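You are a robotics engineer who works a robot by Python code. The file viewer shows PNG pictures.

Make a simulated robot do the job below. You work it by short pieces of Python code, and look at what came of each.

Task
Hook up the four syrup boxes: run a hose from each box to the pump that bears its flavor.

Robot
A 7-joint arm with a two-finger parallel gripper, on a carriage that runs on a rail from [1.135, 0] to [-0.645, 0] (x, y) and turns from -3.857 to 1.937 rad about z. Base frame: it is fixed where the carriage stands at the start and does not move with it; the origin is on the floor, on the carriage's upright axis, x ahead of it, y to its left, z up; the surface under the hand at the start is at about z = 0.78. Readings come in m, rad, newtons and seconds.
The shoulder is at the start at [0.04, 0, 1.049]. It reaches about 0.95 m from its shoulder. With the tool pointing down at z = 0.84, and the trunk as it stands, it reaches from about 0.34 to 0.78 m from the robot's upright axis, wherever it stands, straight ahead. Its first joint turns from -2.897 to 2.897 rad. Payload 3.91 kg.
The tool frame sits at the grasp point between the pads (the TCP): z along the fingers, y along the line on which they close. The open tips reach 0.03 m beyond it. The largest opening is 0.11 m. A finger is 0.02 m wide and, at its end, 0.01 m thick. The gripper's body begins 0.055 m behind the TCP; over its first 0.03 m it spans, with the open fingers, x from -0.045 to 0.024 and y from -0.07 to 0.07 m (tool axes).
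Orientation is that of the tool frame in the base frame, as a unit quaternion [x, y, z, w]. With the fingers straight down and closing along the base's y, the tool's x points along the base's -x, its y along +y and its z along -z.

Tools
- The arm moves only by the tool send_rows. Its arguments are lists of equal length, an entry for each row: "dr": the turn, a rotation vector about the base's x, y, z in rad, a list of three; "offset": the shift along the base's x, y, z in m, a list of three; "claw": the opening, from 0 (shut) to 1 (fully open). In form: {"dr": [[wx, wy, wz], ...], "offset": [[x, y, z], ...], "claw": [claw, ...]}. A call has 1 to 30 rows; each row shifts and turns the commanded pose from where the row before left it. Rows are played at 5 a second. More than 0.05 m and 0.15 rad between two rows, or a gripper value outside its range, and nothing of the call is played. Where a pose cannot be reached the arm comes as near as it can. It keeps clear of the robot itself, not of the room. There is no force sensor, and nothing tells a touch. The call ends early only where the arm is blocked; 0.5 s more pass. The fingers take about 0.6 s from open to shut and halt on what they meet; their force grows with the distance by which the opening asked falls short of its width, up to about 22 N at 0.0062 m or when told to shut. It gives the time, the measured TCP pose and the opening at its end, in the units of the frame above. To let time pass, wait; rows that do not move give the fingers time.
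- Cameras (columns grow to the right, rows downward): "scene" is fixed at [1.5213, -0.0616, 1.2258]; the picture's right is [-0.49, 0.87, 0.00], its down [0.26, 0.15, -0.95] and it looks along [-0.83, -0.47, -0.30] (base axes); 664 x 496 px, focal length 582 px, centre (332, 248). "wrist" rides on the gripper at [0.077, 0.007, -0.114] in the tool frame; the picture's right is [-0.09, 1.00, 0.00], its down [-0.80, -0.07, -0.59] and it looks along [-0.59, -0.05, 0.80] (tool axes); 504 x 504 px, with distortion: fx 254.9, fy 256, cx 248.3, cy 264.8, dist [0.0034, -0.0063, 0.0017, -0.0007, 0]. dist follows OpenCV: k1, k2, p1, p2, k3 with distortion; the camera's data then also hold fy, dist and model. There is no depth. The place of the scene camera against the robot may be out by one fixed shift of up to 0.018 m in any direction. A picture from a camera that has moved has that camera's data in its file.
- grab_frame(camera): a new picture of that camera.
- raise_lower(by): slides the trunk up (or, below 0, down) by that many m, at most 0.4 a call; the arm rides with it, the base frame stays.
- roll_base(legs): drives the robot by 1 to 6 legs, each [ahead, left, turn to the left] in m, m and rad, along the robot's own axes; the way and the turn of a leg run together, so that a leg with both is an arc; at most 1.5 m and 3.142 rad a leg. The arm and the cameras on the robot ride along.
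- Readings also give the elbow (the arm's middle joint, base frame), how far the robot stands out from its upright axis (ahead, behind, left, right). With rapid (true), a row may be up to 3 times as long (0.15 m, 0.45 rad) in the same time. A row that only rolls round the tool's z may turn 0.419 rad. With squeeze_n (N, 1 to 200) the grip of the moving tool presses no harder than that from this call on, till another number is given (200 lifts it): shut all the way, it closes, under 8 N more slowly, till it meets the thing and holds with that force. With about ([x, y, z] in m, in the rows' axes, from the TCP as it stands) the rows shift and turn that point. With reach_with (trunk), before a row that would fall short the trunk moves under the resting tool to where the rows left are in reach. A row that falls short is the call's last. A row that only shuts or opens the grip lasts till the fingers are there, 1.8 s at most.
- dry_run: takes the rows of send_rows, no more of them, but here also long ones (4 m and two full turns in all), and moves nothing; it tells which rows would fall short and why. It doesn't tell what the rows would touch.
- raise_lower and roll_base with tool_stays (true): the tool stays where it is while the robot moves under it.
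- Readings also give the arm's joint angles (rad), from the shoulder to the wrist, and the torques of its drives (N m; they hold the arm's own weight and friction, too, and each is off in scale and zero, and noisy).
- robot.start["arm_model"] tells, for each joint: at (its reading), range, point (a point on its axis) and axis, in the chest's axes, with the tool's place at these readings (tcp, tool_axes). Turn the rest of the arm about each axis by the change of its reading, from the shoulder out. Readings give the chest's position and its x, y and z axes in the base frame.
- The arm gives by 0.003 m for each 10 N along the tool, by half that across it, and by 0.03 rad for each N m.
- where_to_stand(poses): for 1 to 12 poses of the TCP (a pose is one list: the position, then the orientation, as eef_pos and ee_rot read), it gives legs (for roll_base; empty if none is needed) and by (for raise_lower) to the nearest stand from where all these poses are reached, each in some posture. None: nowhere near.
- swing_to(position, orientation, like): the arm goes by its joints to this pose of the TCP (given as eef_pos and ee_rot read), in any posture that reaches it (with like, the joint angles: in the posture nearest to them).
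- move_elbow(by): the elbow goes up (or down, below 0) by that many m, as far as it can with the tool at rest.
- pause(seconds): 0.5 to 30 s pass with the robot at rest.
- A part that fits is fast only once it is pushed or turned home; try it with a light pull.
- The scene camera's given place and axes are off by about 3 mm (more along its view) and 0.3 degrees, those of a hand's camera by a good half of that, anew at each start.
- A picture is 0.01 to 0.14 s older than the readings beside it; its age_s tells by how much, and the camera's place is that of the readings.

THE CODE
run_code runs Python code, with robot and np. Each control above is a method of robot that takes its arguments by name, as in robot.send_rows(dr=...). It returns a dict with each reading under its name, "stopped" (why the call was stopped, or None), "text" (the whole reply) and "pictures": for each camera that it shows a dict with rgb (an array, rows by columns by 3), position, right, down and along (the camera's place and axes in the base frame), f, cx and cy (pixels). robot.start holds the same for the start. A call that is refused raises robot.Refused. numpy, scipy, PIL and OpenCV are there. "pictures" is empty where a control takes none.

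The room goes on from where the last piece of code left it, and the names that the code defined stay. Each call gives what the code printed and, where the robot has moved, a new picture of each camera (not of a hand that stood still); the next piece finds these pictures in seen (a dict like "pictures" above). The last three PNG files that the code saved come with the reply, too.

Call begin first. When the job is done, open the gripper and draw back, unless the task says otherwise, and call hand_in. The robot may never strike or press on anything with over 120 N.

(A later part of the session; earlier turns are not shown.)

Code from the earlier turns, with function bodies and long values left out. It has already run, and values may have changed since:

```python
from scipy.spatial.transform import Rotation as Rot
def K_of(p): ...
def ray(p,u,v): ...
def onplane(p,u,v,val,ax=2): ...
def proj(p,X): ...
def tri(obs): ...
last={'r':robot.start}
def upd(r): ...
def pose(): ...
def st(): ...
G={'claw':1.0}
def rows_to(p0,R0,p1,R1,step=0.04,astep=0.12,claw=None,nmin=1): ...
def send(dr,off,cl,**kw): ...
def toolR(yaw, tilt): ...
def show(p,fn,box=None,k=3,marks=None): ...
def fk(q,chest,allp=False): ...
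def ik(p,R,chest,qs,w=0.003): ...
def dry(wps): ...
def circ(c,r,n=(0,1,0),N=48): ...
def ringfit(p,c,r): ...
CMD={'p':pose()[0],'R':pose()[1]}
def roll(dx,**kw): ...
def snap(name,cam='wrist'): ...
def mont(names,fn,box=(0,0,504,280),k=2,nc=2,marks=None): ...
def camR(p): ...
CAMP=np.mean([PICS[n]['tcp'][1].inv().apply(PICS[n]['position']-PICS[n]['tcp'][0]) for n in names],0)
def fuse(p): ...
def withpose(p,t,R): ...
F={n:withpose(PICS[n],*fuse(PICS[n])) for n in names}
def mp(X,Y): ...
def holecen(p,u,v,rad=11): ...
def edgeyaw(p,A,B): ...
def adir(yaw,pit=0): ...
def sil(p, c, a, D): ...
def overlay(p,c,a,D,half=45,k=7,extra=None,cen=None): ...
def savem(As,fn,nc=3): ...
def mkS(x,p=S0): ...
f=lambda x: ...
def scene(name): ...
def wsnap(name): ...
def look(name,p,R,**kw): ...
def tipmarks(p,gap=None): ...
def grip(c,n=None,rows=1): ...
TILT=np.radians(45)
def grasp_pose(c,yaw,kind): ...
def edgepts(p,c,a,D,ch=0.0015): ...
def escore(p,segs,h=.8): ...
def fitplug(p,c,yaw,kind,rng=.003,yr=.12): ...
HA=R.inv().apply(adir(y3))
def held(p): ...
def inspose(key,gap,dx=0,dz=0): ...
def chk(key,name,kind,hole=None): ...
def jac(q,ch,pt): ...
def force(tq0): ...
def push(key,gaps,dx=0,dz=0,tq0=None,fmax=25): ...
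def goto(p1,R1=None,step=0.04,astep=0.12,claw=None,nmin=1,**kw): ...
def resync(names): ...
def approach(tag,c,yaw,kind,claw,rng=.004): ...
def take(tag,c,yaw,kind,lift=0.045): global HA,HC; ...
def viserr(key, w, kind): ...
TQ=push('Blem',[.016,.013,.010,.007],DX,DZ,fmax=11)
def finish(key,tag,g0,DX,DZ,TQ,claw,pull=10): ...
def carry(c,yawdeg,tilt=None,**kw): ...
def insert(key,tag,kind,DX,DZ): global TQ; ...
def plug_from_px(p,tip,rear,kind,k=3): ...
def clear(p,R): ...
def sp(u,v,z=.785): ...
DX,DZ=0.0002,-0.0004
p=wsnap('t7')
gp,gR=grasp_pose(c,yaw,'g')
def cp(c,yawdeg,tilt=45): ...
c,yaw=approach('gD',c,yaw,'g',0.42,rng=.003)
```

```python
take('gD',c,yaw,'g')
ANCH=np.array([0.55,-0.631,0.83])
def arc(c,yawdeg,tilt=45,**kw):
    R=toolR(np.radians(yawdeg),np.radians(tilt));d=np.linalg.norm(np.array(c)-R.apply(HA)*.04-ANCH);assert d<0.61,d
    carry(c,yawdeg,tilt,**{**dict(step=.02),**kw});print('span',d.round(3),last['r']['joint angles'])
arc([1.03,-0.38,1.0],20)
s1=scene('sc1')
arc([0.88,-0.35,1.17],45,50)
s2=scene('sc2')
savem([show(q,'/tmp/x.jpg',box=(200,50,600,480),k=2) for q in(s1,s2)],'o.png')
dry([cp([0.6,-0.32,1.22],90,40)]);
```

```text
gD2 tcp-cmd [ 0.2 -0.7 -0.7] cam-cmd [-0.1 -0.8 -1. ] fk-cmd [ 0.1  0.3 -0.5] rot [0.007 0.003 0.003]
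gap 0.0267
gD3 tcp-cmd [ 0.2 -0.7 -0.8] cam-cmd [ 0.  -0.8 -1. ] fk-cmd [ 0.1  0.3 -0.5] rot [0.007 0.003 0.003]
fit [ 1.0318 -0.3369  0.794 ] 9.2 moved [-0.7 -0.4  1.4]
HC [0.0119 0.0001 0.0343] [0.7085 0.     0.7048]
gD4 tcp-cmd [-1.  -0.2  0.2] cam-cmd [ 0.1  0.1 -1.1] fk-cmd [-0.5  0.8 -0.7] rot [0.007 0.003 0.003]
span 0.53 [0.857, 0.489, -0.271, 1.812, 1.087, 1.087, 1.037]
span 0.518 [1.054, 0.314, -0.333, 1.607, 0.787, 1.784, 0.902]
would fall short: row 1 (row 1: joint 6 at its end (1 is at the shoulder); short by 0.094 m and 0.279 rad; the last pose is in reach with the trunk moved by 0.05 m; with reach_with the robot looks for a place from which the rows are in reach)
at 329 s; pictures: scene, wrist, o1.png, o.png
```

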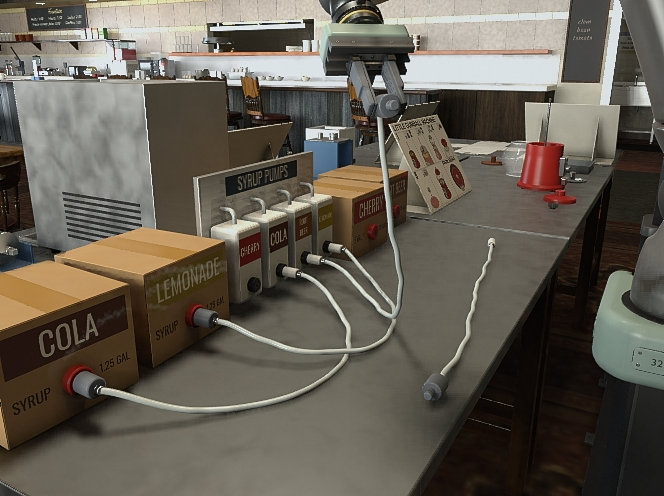

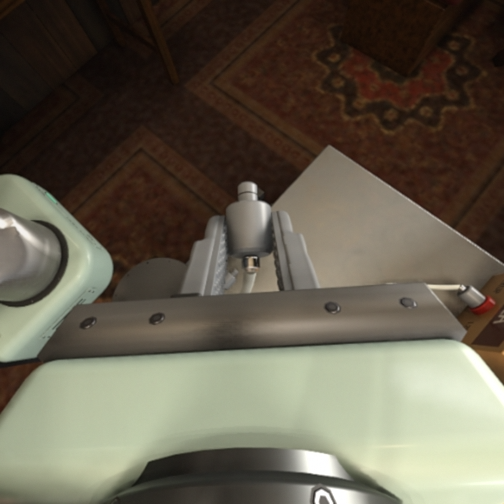

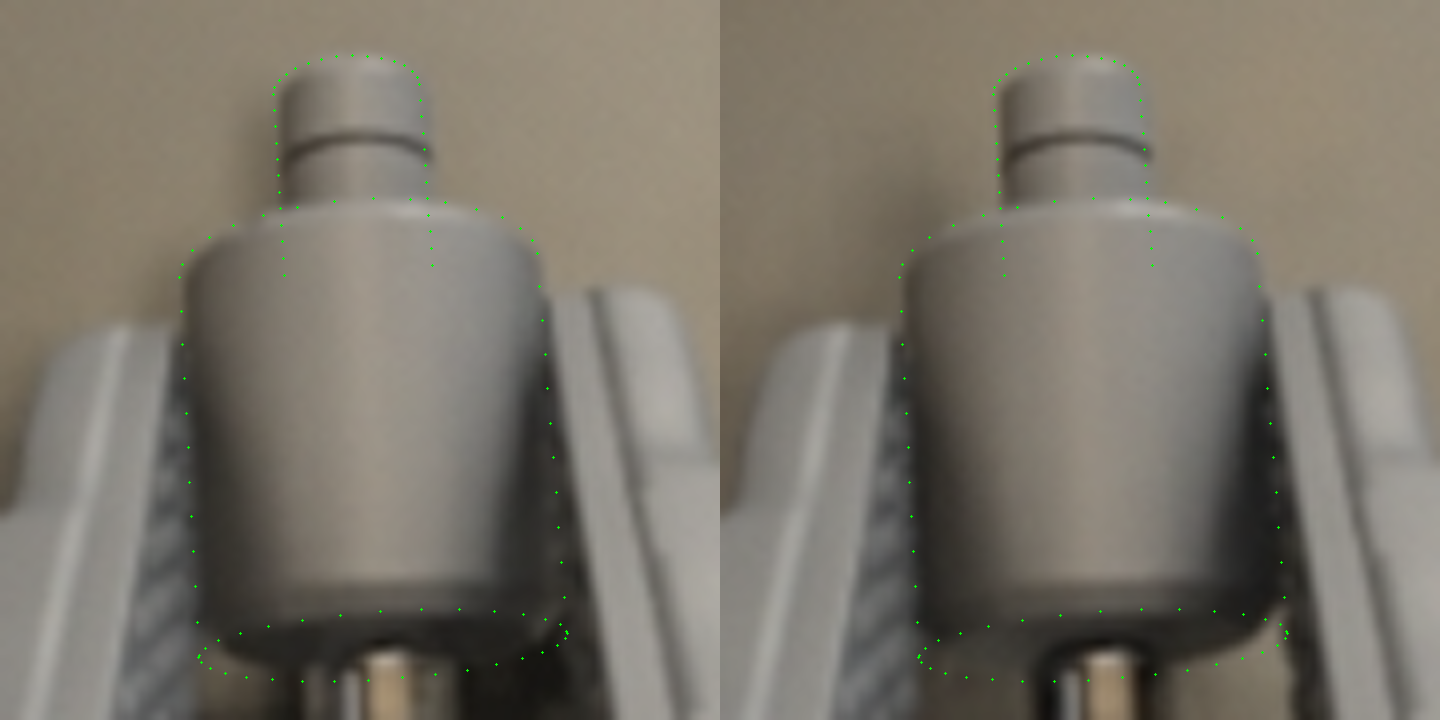

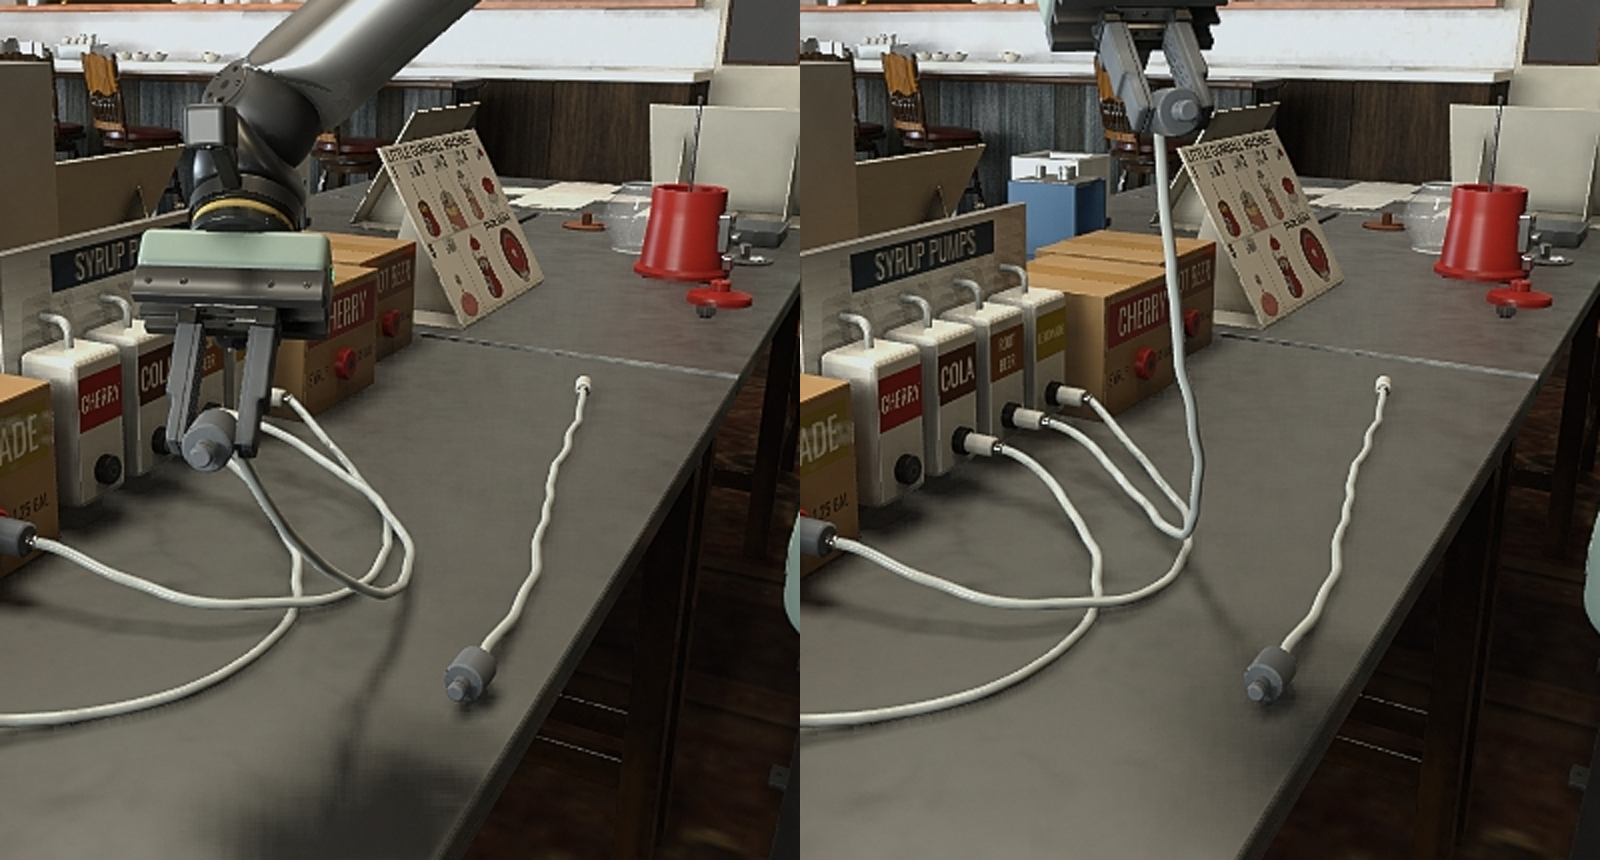

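```python
upd(robot.raise_lower(by=0.09,tool_stays=True));print(pose()[0]-CMD['p']);st()
dry([cp([0.8,-0.33,1.19],70,35),cp([0.72,-0.31,1.21],100,33),cp([0.70,-0.31,1.21],135,35)]);
```

```text
[ 0.0007  0.     -0.0004]
t 330.8 pos [0.8566, -0.3739, 1.1825] rot [0.838, 0.349, 0.386, -0.164] gap 0.0267 
 q [1.068, 0.394, -0.316, 1.754, 0.789, 1.625, 0.745] tq [-0.43, -17.21, -0.94, -9.24, 0.55, 0.72, -0.02] 
 base [0.5824, -0.0015, -0.0] chest [0.5819, -0.0001, 1.1353] elbow [0.6981, -0.1603, 1.4738]
every row is in reach
at 331 s; pictures: scene, wrist
```

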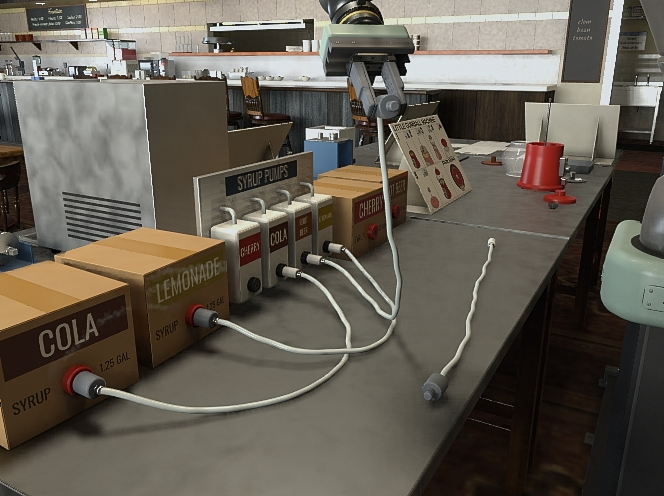

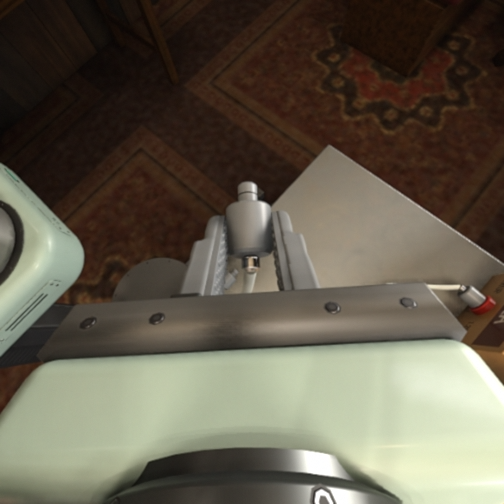

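```python
arc([0.8,-0.33,1.19],70,35);arc([0.72,-0.31,1.21],100,33);arc([0.70,-0.31,1.21],135,35)
s1=scene('sc1')
roll(-0.2);roll(-0.2);st()
s2=scene('sc2')
savem([show(q,'/tmp/x.jpg',box=(200,50,600,480),k=2) for q in(s1,s2)],'o.png')
```

```text
span 0.51 [1.038, 0.293, -0.321, 1.707, 0.393, 1.696, 0.487]
span 0.512 [1.052, 0.213, -0.288, 1.737, 0.079, 1.772, 0.035]
span 0.517 [0.983, 0.18, -0.197, 1.789, -0.194, 1.735, -0.377]
t 340.2 pos [0.3216, -0.3308, 1.2312] rot [0.367, 0.881, 0.111, -0.276] gap 0.0268 
 q [0.981, 0.182, -0.195, 1.787, -0.195, 1.738, -0.374] tq [0.17, -13.27, -0.55, -9.44, -0.28, 0.57, -0.08] 
 base [0.1846, 0.0015, -0.003] chest [0.1841, 0.0006, 1.1349] elbow [0.2773, -0.0904, 1.5048]
at 340 s; pictures: scene, wrist, o.png
```

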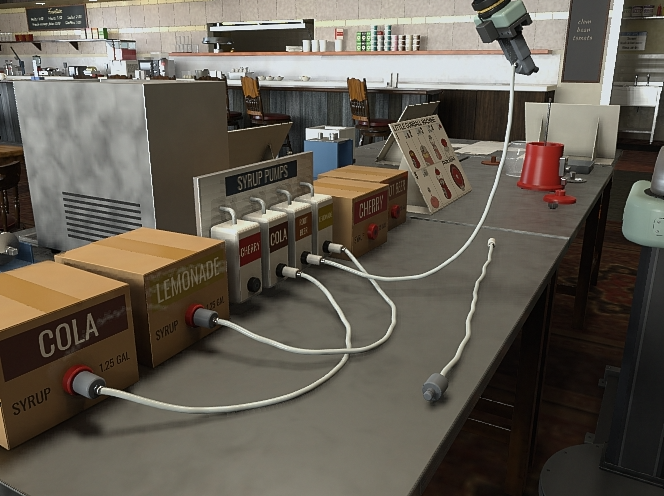

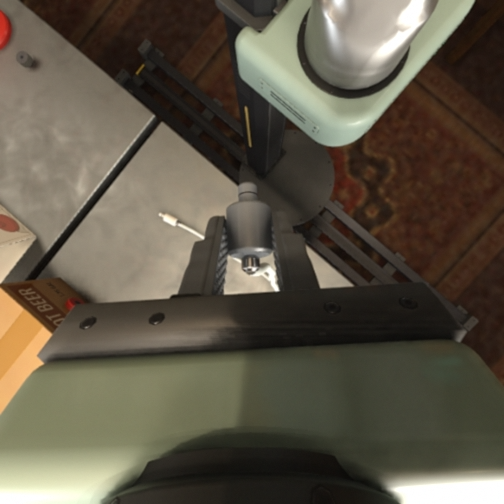

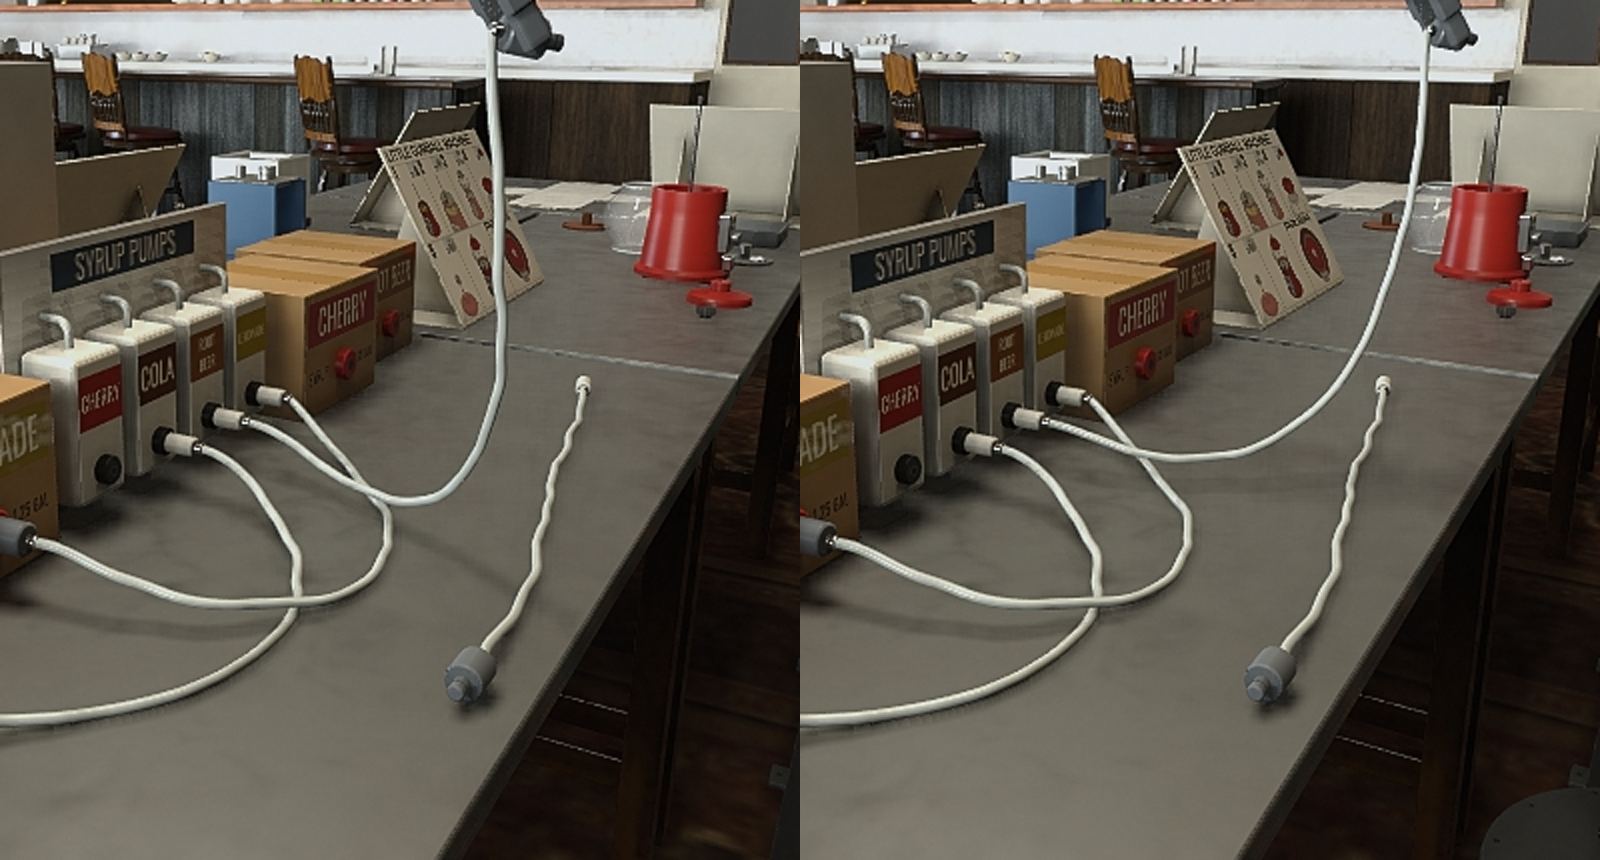

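```python
arc([0.22,-0.40,1.08],160,45)
roll(-0.12)
arc([0.08,-0.44,0.98],175,45)
roll(-0.26,tool_stays=True);upd(robot.raise_lower(by=-0.09,tool_stays=True));print(pose()[0]-CMD['p']);st()
arc([0.04,-0.46,0.87],190,45)
s1=scene('sc1')
arc([0.06,-0.57,0.845],240,45,step=.015)
w=look('iD00',*inspose('Brb',0.06),step=.01);print(viserr('Brb',w,'g'));resync(['iD00'])
goto(*inspose('Brb',0.032),step=.006)
w,s=chk('Brb','iD0','g');e=viserr('Brb',w,'g');print(e);st()
```

```text
span 0.442 [1.052, 0.463, -0.222, 1.871, -0.511, 1.367, -0.675]
span 0.493 [1.065, 0.635, -0.23, 1.943, -0.684, 1.033, -0.684]
[-0.0012 -0.0005  0.0008]
t 353.7 pos [0.1113, -0.4434, 0.9966] rot [0.045, 0.924, 0.017, -0.38] gap 0.0268 
 q [0.791, 0.756, -0.075, 1.367, -0.461, 1.623, -0.646] tq [-0.14, -22.13, -0.89, -8.62, -0.62, 0.54, -0.01] 
 base [-0.1981, -0.0027, 0.002] chest [-0.1951, 0.0001, 1.047] elbow [0.0421, -0.2079, 1.2977]
span 0.505 [0.799, 0.819, -0.087, 1.613, -0.628, 1.232, -0.667]
span 0.48 [0.81, 0.784, -0.168, 1.806, -1.264, 0.627, -0.864]
iD00 tcp-cmd [-0.4  0.9 -0.3] cam-cmd [-0.6 -0.7 -1. ] fk-cmd [ 2.9  0.7 -0.2] rot [ 0.005 -0.002 -0.011]
hole px [240.7 121.5] pred [241.7 120.2] hole seen along/left mm -0.9 0.7
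(np.float64(-0.00028545314790434455), np.float64(-0.000638686613179118), np.float64(0.05955974455743017))
resync mm [ 0.7  0.3 -0.5]
iD0 tcp-cmd [-2.4 -0.8  0.2] cam-cmd [-1.7 -0.4 -0.1] fk-cmd [0.9 0.1 0. ] rot [ 0.005 -0.002 -0.011]
face gap mm 31.7 tip left/up mm -1.4 -0.1 axis err [-0.4 -0.1] tq [-0.12, -22.6, -1.63, -7.5, -0.22, 0.69, -0.05]
hole px [242.  162.4] pred [241.9 161.4] hole seen along/left mm -0.7 -0.0
(np.float64(-0.0013344948021906879), np.float64(-0.00010710811308067836), np.float64(0.03106767475931459))
t 361.6 pos [0.0832, -0.6064, 0.8475] rot [-0.65, 0.658, -0.268, -0.27] gap 0.0268 
 q [0.932, 0.822, -0.206, 1.784, -2.108, 0.269, -0.543] tq [-0.12, -22.6, -1.63, -7.5, -0.22, 0.69, -0.05] 
 base [-0.1981, -0.0028, 0.002] chest [-0.1945, 0.0004, 1.0461] elbow [0.0207, -0.2468, 1.2787]
at 362 s; pictures: scene, wrist, o.png
```

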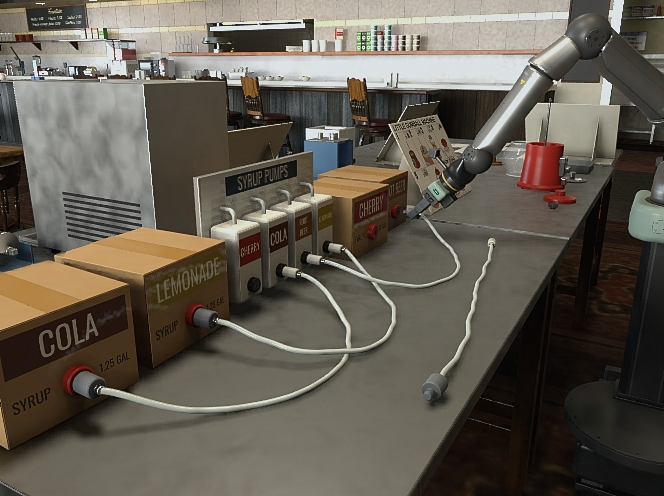

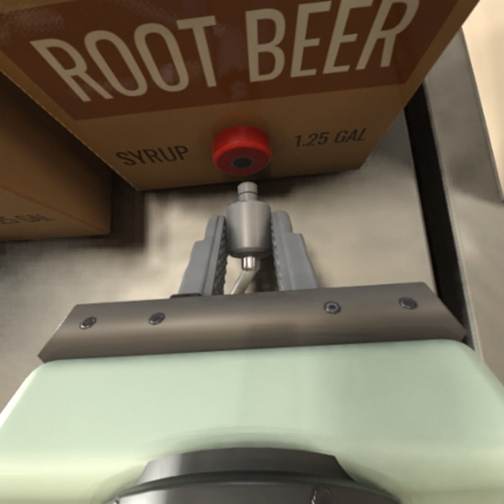

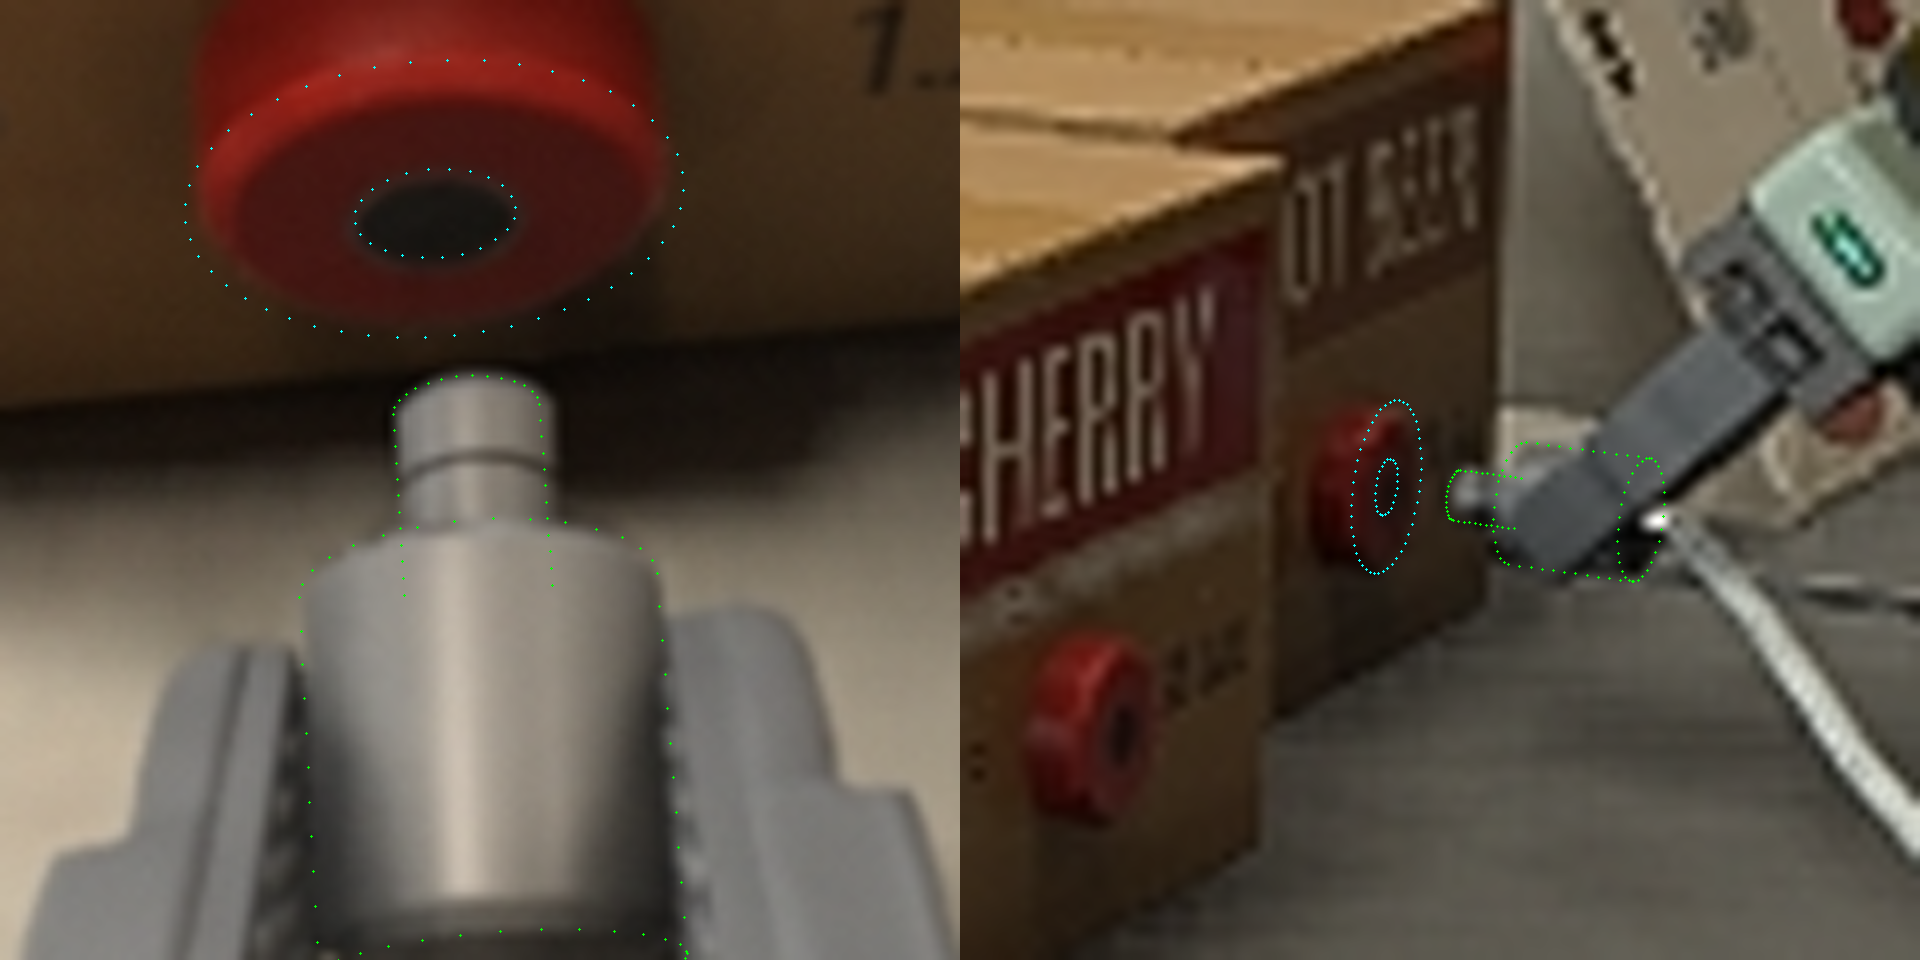

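```python
CMD['R']=Rot.from_rotvec([-0.0,0,-0.007])*CMD['R']
DX,DZ=0.0014,-0.0002
w=look('iD1',*inspose('Brb',0.027,DX,DZ),step=.004);e=viserr('Brb',w,'g');print(e)
DX+=-e[0]+0.0003;print(DX)
w,s=insert('Brb','iD','g',DX,DZ)
```

```text
iD1 tcp-cmd [-0.3 -0.8  0.3] cam-cmd [-2.3 -0.4  0.4] fk-cmd [ 0.  -0.1  0.3] rot [ 0.005 -0.     0.001]
hole px [245.  168.9] pred [246.  168.4] hole seen along/left mm -0.3 0.7
(np.float64(0.00015627056045350242), np.float64(-5.5903767941178906e-05), np.float64(0.02643606173530698))
0.0015437294395464975
cmd 16.0 meas 16.1 left 1.3 up -0.3  F along -1.1 left -0.1 up 0.9 0.0268
cmd 13.0 meas 13.1 left 1.4 up -0.9  F along 4.0 left 0.8 up 0.0 0.0268
cmd 10.0 meas 9.7 left 1.2 up -1.3  F along 5.4 left 1.0 up 2.0 0.0268
cmd 7.0 meas 7.1 left 1.0 up -1.1  F along 7.3 left 0.7 up 0.3 0.0268
cmd 4.0 meas 6.2 left 1.3 up -1.2  F along 9.2 left 1.7 up -0.6 0.0268
cmd 2.0 meas 6.3 left 1.2 up -1.3  F along 10.4 left 1.3 up 0.0 0.0267
cmd 0.0 meas 4.5 left 1.1 up -1.3  F along 15.3 left 3.3 up -1.7 0.0267
cmd -2.0 meas 1.5 left 1.8 up -1.2  F along 11.2 left 1.9 up 0.6 0.0267
cmd -3.0 meas 0.5 left 0.8 up -1.8  F along 13.6 left 2.8 up -0.0 0.0267
cmd -4.0 meas -0.0 left 0.7 up -1.4  F along 17.2 left 3.9 up -1.6 0.0266
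cmd -5.0 meas -0.0 left 0.9 up -1.2  F along 20.1 left 5.1 up -2.1 0.0266
cmd -6.0 meas -0.4 left 0.0 up -1.3  F along 25.0 left 5.6 up -4.8 0.0264
iD3 tcp-cmd [-1.3  5.3 -0.6] cam-cmd [-1.4  6.1 -0.5] fk-cmd [-1.5  5.4 -0.5] rot [ 0.014 -0.001 -0.002]
face gap mm -0.2 tip left/up mm 0.3 -1.3 axis err [ 0.  -0.6] tq [2.66, -26.07, -4.24, -16.22, -0.53, 2.14, -0.08]
at 371 s; pictures: scene, wrist, o.png
```

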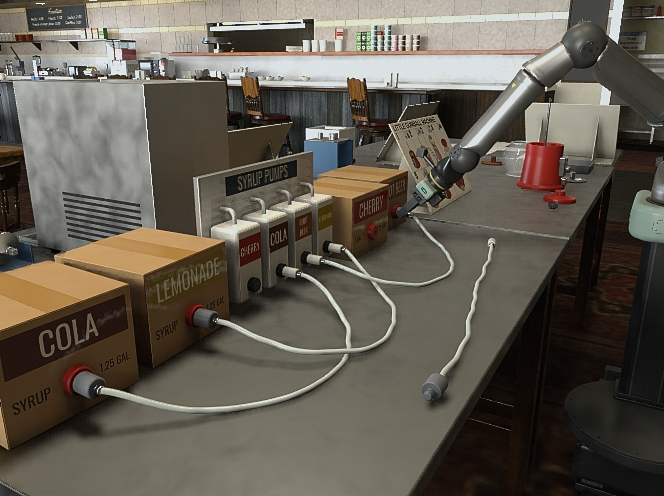

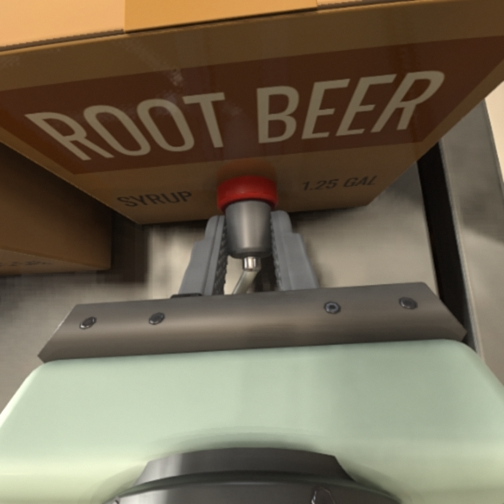

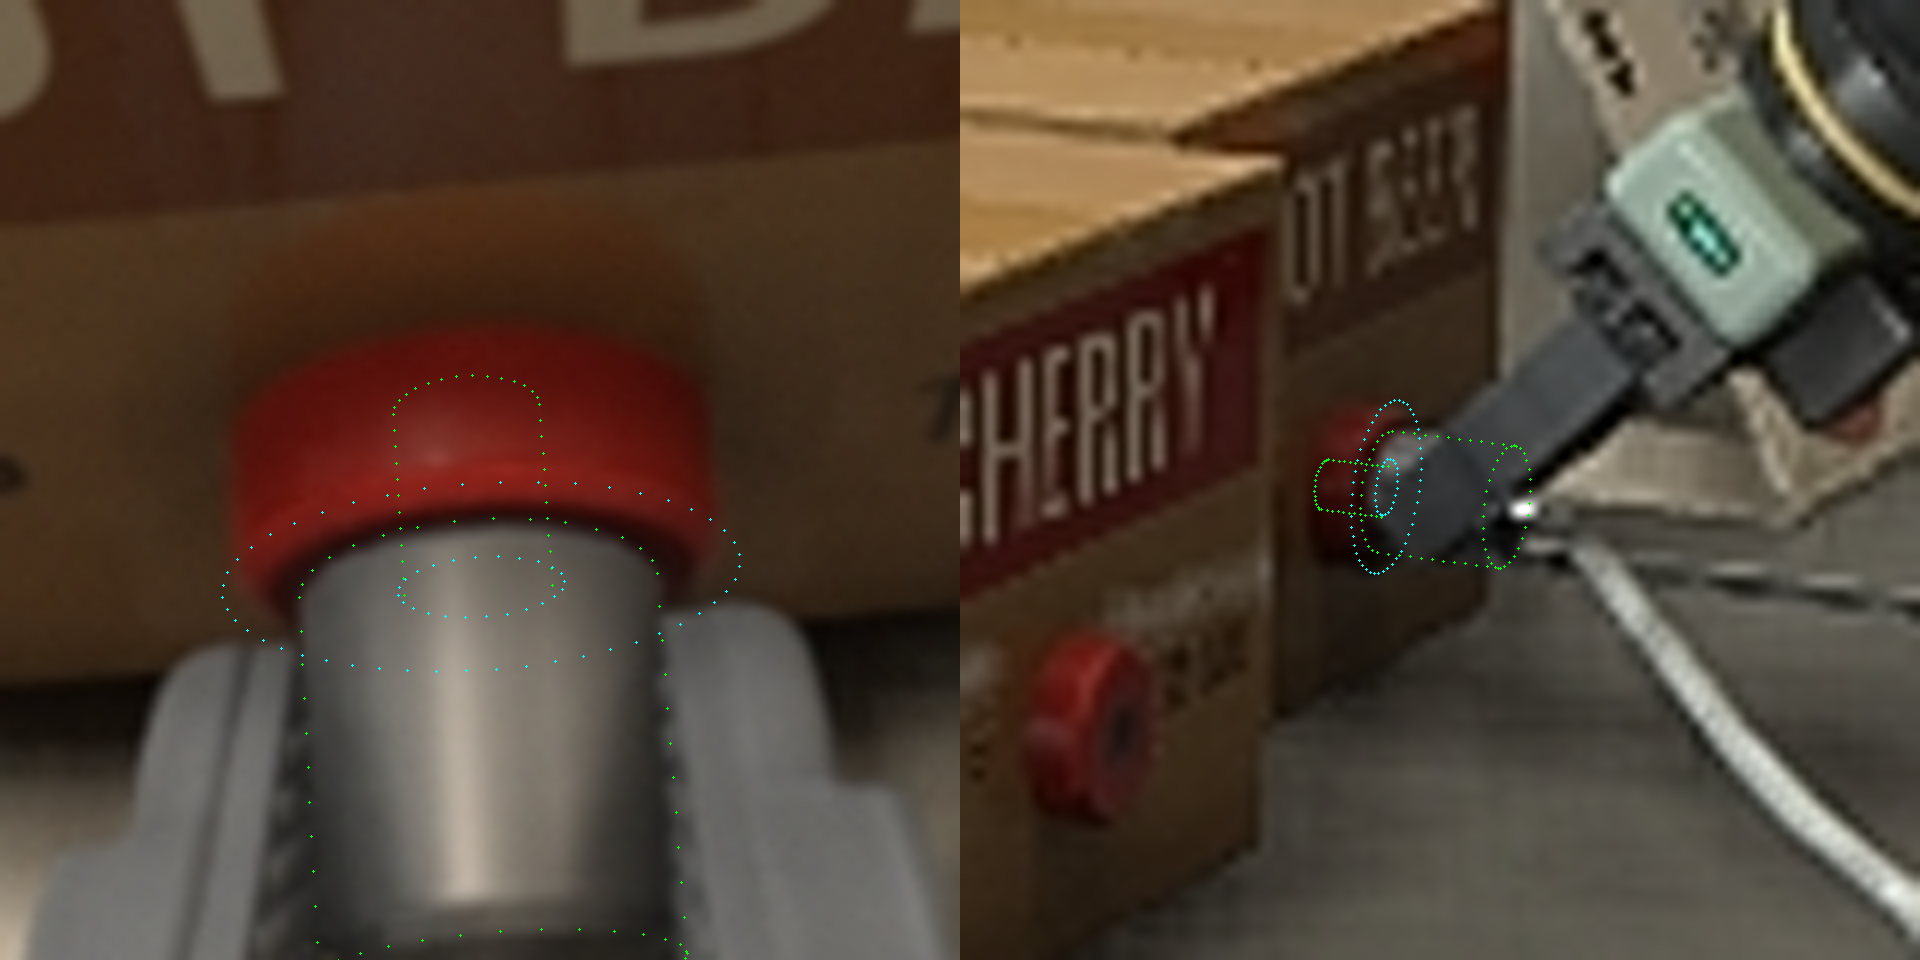

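```python
finish('Brb','iD',G['g'],DX,DZ,TQ,0.42)
goto(CMD['p']+[0,0.06,0.12])
roll(0.2)
goto([0.15,-0.47,1.04],toolR(np.radians(180),np.radians(10)),claw=0.45)
goto([0.12,-0.47,1.04],toolR(np.radians(90),0))
roll(0.5)
goto([0.78,-0.36,0.96],toolR(np.radians(5),np.radians(30)));upd(robot.pause(seconds=.5))
p=wsnap('t8');show(p,'o2.png',box=(0,0,504,300),k=3);st()
```

```text
iD4 tcp-cmd [-1.3  5.3 -0.6] cam-cmd [-1.4  6.1 -0.5] fk-cmd [-1.5  5.4 -0.5] rot [ 0.014 -0.001 -0.002]
cmd -3.0 meas -0.3 left 0.4 up -1.0  F along 9.9 left 2.5 up 1.6 0.0264
cmd 0.0 meas 0.0 left 1.1 up -0.8  F along 3.2 left 1.1 up 2.9 0.0264
cmd 1.5 meas 0.0 left 0.8 up -0.9  F along -4.7 left -0.4 up 4.4 0.0264
cmd 3.0 meas 0.3 left 1.2 up -1.1  F along -7.8 left -0.4 up 4.7 0.0264
cmd 4.5 meas -0.1 left 1.2 up -0.7  F along -9.6 left -0.2 up 4.6 0.0264
iD5 tcp-cmd [-1.4 -5.  -1. ] cam-cmd [-2.  -4.4 -0.3] fk-cmd [ 0.3 -4.1 -1.2] rot [ 0.003 -0.002  0.   ]
cmd -2.5 meas -0.3 left 0.4 up -0.4  F along 9.8 left 2.8 up 0.0 0.0264
gap 0.0464
iD6 tcp-cmd [ 0.  -0.5  0.3] cam-cmd [ 0.5 -1.   0.6] fk-cmd [-0.1 -0.2  0.7] rot [ 0.008 -0.004 -0.001]
goto err [-0.0895 -0.0586  0.0434] [-0.2339  0.219   0.787 ] t: 392.6
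eef_pos: [0.6905, -0.4186, 1.0034]
ee_rot: [0.892, 0.435, 0.124, -0.004]
finger_gap: 0.0496
joint angles: [0.384, 1.393, -1.848, 1.946, -1.77, -2.0, 3.014]
joint torques: [0.54, -18.21, -7.01, -1.91, 0.11, -0.33, -0.09]
elbow: [0.8733, -0.1769, 1.1234]
out of reach, approached as far as the arm can: row 7 (row 7: joint 6, 7 at its end (1 is at the shoulder); short by 0.016 m and 0.122 rad)
joints allow a turn about the tool's z of: [0.0, -6.283]
trunk travel left (down, up): [-0.49, 0.1]
robot x, y, heading: [0.5042, -0.001, -0.002]
stands out: [0.842, 1.358, 0.22, 0.501]
chest position: [0.5039, -0.0005, 1.0476]
chest axes: [[1.0, -0.0019, -0.0001], [0.0019, 1.0, -0.0001], [0.0001, 0.0001, 1.0]]
Traceback (most recent call last):
  File "code64", line 8, in <module>
    goto([0.78,-0.36,0.96],toolR(np.radians(5),np.radians(30)));upd(robot.pause(seconds=.5))
    ~~~~^^^^^^^^^^^^^^^^^^^^^^^^^^^^^^^^^^^^^^^^^^^^^^^^^^^^^^^
  File "code30", line 10, in goto
    print('goto err',e,a,r['text'][:900]);raise RuntimeError('move fell short')
                                          ^^^^^^^^^^^^^^^^^^^^^^^^^^^^^^^^^^^^^
RuntimeError: move fell short
at 393 s; pictures: scene, wrist, o.png
```

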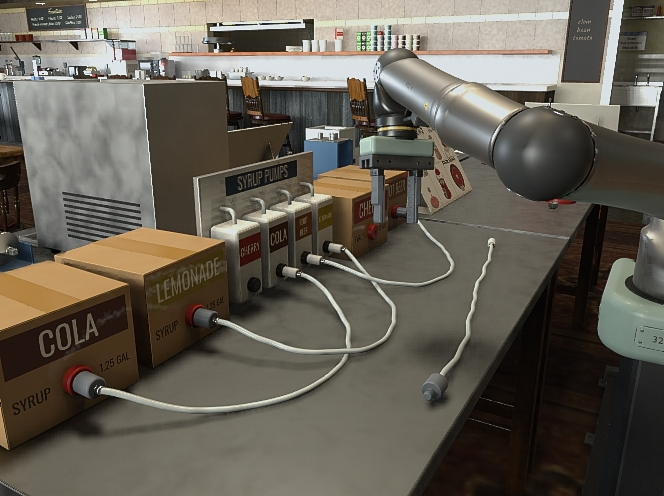

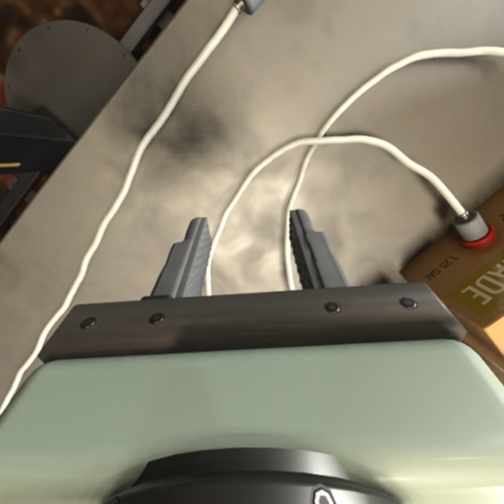

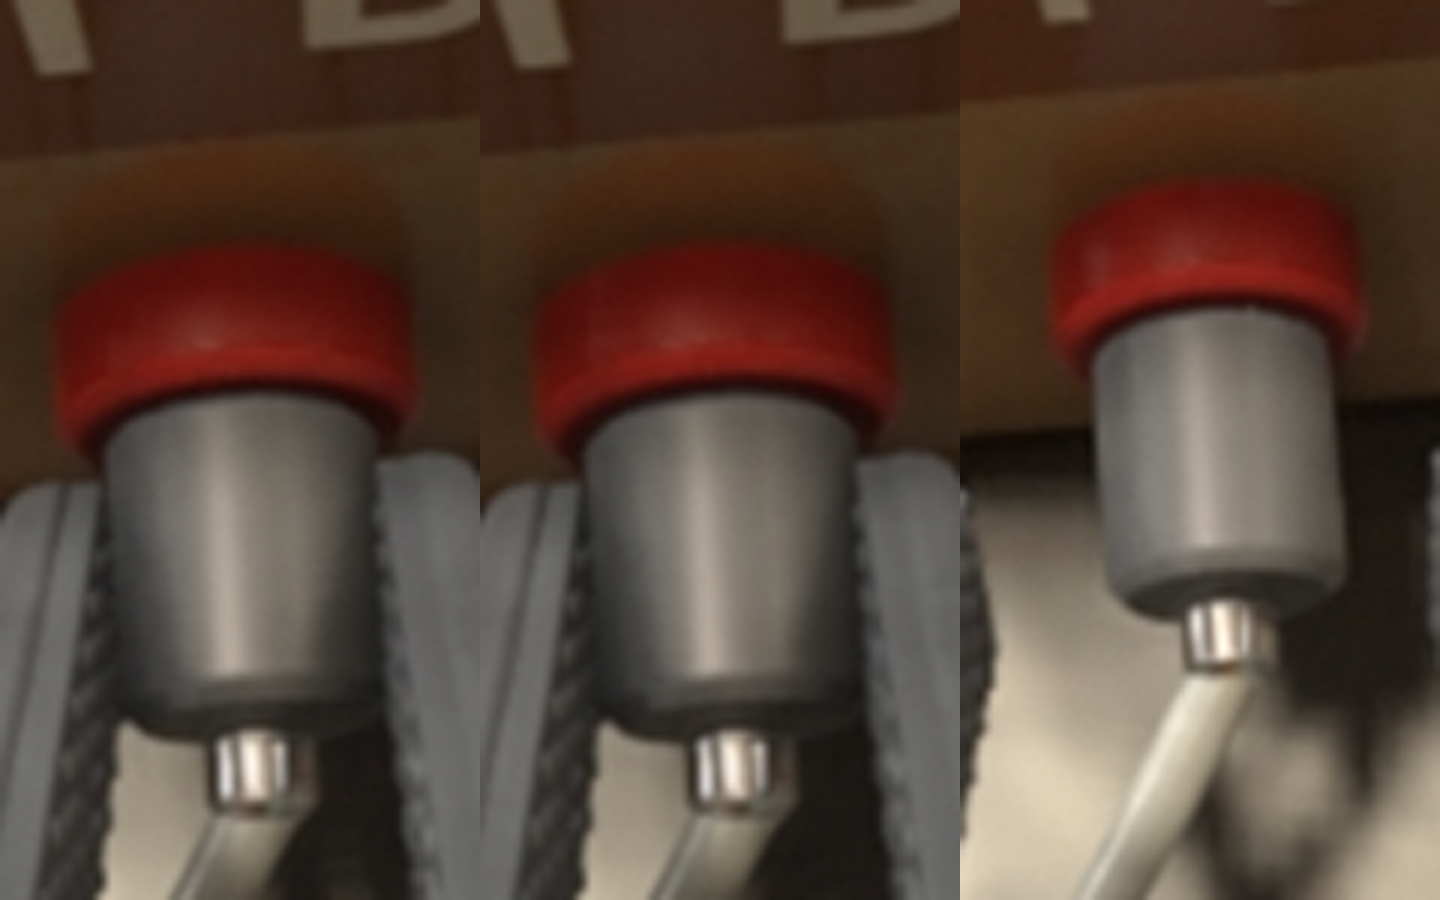

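```python
r=last['r'];qa=np.array(r['joint angles']);ch=np.array(r['chest position'])
Pt,Rt=np.array([0.76,-0.38,1.15]),toolR(np.radians(20),np.radians(20))
qb,e=ik(Pt,Rt,ch,np.array([1.0,0.3,-0.3,1.8,0.4,1.3,1.0]));print(qb.round(2),e)
for s_ in np.linspace(0,1,9):
    p_,R_,pts=fk(qa+(qb-qa)*s_,ch,True);print(p_.round(2),(p_+R_.apply(CAMP)).round(2),pts[3].round(2),pts[5].round(2))
```

```text
[ 0.94  0.11 -0.3   1.79  0.4   1.28  1.43] 2.216670392542503e-05
[ 0.69 -0.42  1.  ] [ 0.72 -0.38  1.13] [ 0.88 -0.17  1.12] [ 0.65 -0.44  1.2 ]
[ 0.68 -0.52  0.99] [ 0.68 -0.42  1.09] [ 0.85 -0.19  1.18] [ 0.61 -0.46  1.17]
[ 0.66 -0.6   1.  ] [ 0.67 -0.48  1.06] [ 0.82 -0.2   1.23] [ 0.59 -0.48  1.15]
[ 0.63 -0.66  1.03] [ 0.67 -0.53  1.06] [ 0.78 -0.2   1.27] [ 0.59 -0.48  1.14]
[ 0.59 -0.67  1.05] [ 0.67 -0.56  1.07] [ 0.74 -0.19  1.31] [ 0.61 -0.49  1.15]
[ 0.57 -0.64  1.05] [ 0.68 -0.56  1.09] [ 0.7  -0.18  1.35] [ 0.63 -0.48  1.17]
[ 0.61 -0.58  1.05] [ 0.71 -0.53  1.12] [ 0.66 -0.15  1.38] [ 0.65 -0.47  1.21]
[ 0.68 -0.49  1.07] [ 0.76 -0.46  1.19] [ 0.62 -0.11  1.41] [ 0.67 -0.45  1.27]
[ 0.76 -0.38  1.15] [ 0.79 -0.37  1.28] [ 0.58 -0.07  1.42] [ 0.69 -0.4   1.34]
at 393 s; pictures: none, as the robot has not moved
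```

```python
upd(robot.raise_lower(by=0.095));st()
Pt=np.array([0.76,-0.36,1.27])
r=last['r'];qa=np.array(r['joint angles']);ch=np.array(r['chest position'])
qb,e=ik(Pt,Rt,ch,qb);print(qb.round(2),e)
print(np.array([fk(qa+(qb-qa)*s_,ch)[0] for s_ in np.linspace(0,1,9)]).round(2))
try:
    r=upd(robot.swing_to(position=Pt.tolist(),orientation=Rt.as_quat().tolist(),like=qb.tolist()));CMD['p'],CMD['R']=Pt,Rt;st()
except robot.Refused as ex: print('refused',ex)
```

```text
t 394.4 pos [0.6889, -0.4197, 1.0988] rot [0.891, 0.436, 0.127, -0.005] gap 0.0496 
 q [0.387, 1.393, -1.855, 1.941, -1.772, -2.011, 3.012] tq [-0.06, -18.56, -7.25, -2.7, -0.09, -0.39, -0.01] 
 base [0.5042, -0.001, -0.002] chest [0.5037, -0.0017, 1.1379] elbow [0.8731, -0.1755, 1.2168]
[ 0.92  0.04 -0.28  1.78  0.37  1.33  1.5 ] 4.485301122485447e-06
[[ 0.69 -0.42  1.1 ]
 [ 0.68 -0.52  1.08]
 [ 0.66 -0.6   1.1 ]
 [ 0.63 -0.66  1.13]
 [ 0.59 -0.67  1.16]
 [ 0.58 -0.64  1.16]
 [ 0.61 -0.58  1.16]
 [ 0.69 -0.48  1.19]
 [ 0.76 -0.36  1.27]]
t 399.8 pos [0.7603, -0.3599, 1.2696] rot [0.97, 0.169, 0.171, -0.031] gap 0.0496 
 q [0.728, 0.049, -0.483, 1.785, 0.384, 1.328, 1.487] tq [0.12, -10.9, -0.55, -10.79, 0.4, 0.06, 0.0] 
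 base [0.5042, -0.001, -0.002] chest [0.5027, -0.0002, 1.1394] elbow [0.5699, -0.0487, 1.5179]
at 400 s; pictures: scene, wrist
```

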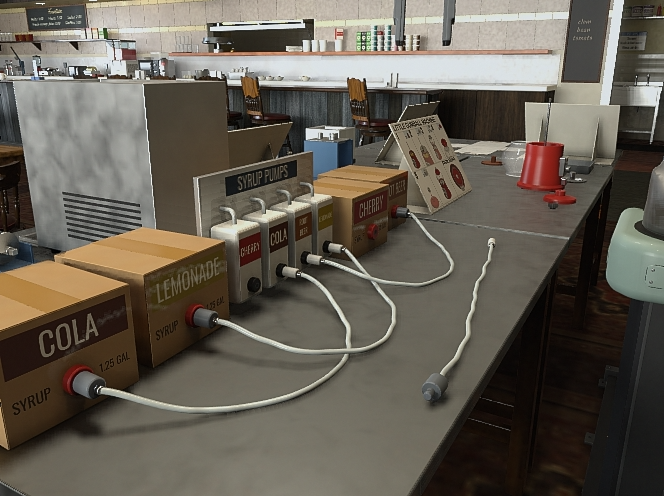

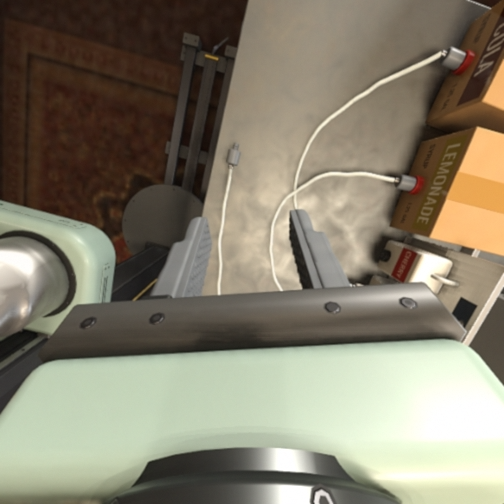

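```python
upd(robot.raise_lower(by=-0.09));CMD['p']=CMD['p']+[0,0,-0.09]
roll(-0.13);print(pose()[0]-CMD['p'])
s=scene('sc');tip=onplane(s,428.5,395.5,.794);fer=onplane(s,441,376,.794);d=tip-fer;yaw=np.arctan2(d[1],d[0]);c=tip-adir(yaw)*.015;print(c,np.degrees(yaw))
gp,gR=grasp_pose(c,yaw,'g');dry([(gp+[0,0,.12],gR),(gp,gR)])
p=look('t8',gp+[0,0,.11],gR,claw=.45);show(p,'o2.png',box=(0,0,504,300),k=3);st()
```

```text
[-0.002   0.0013  0.0002]
[ 0.8565 -0.285   0.794 ] 2.615589551735032
every row is in reach
t8 tcp-cmd [-0.2  2.2 -0.9] cam-cmd [ 1.2  0.2 -0.8] fk-cmd [ 1.4  2.3 -0.2] rot [0.001 0.001 0.   ]
t 406.2 pos [0.8223, -0.2843, 0.9198] rot [0.924, 0.021, 0.382, -0.009] gap 0.0496 
 q [0.679, 0.469, -0.175, 2.231, 1.759, 0.658, 0.675] tq [-0.05, -16.11, -0.55, -6.31, 0.27, 0.59, -0.05] 
 base [0.3744, -0.0001, 0.003] chest [0.3747, -0.0007, 1.0509] elbow [0.5685, -0.1332, 1.3717]
at 406 s; pictures: scene, wrist, o2.png
```

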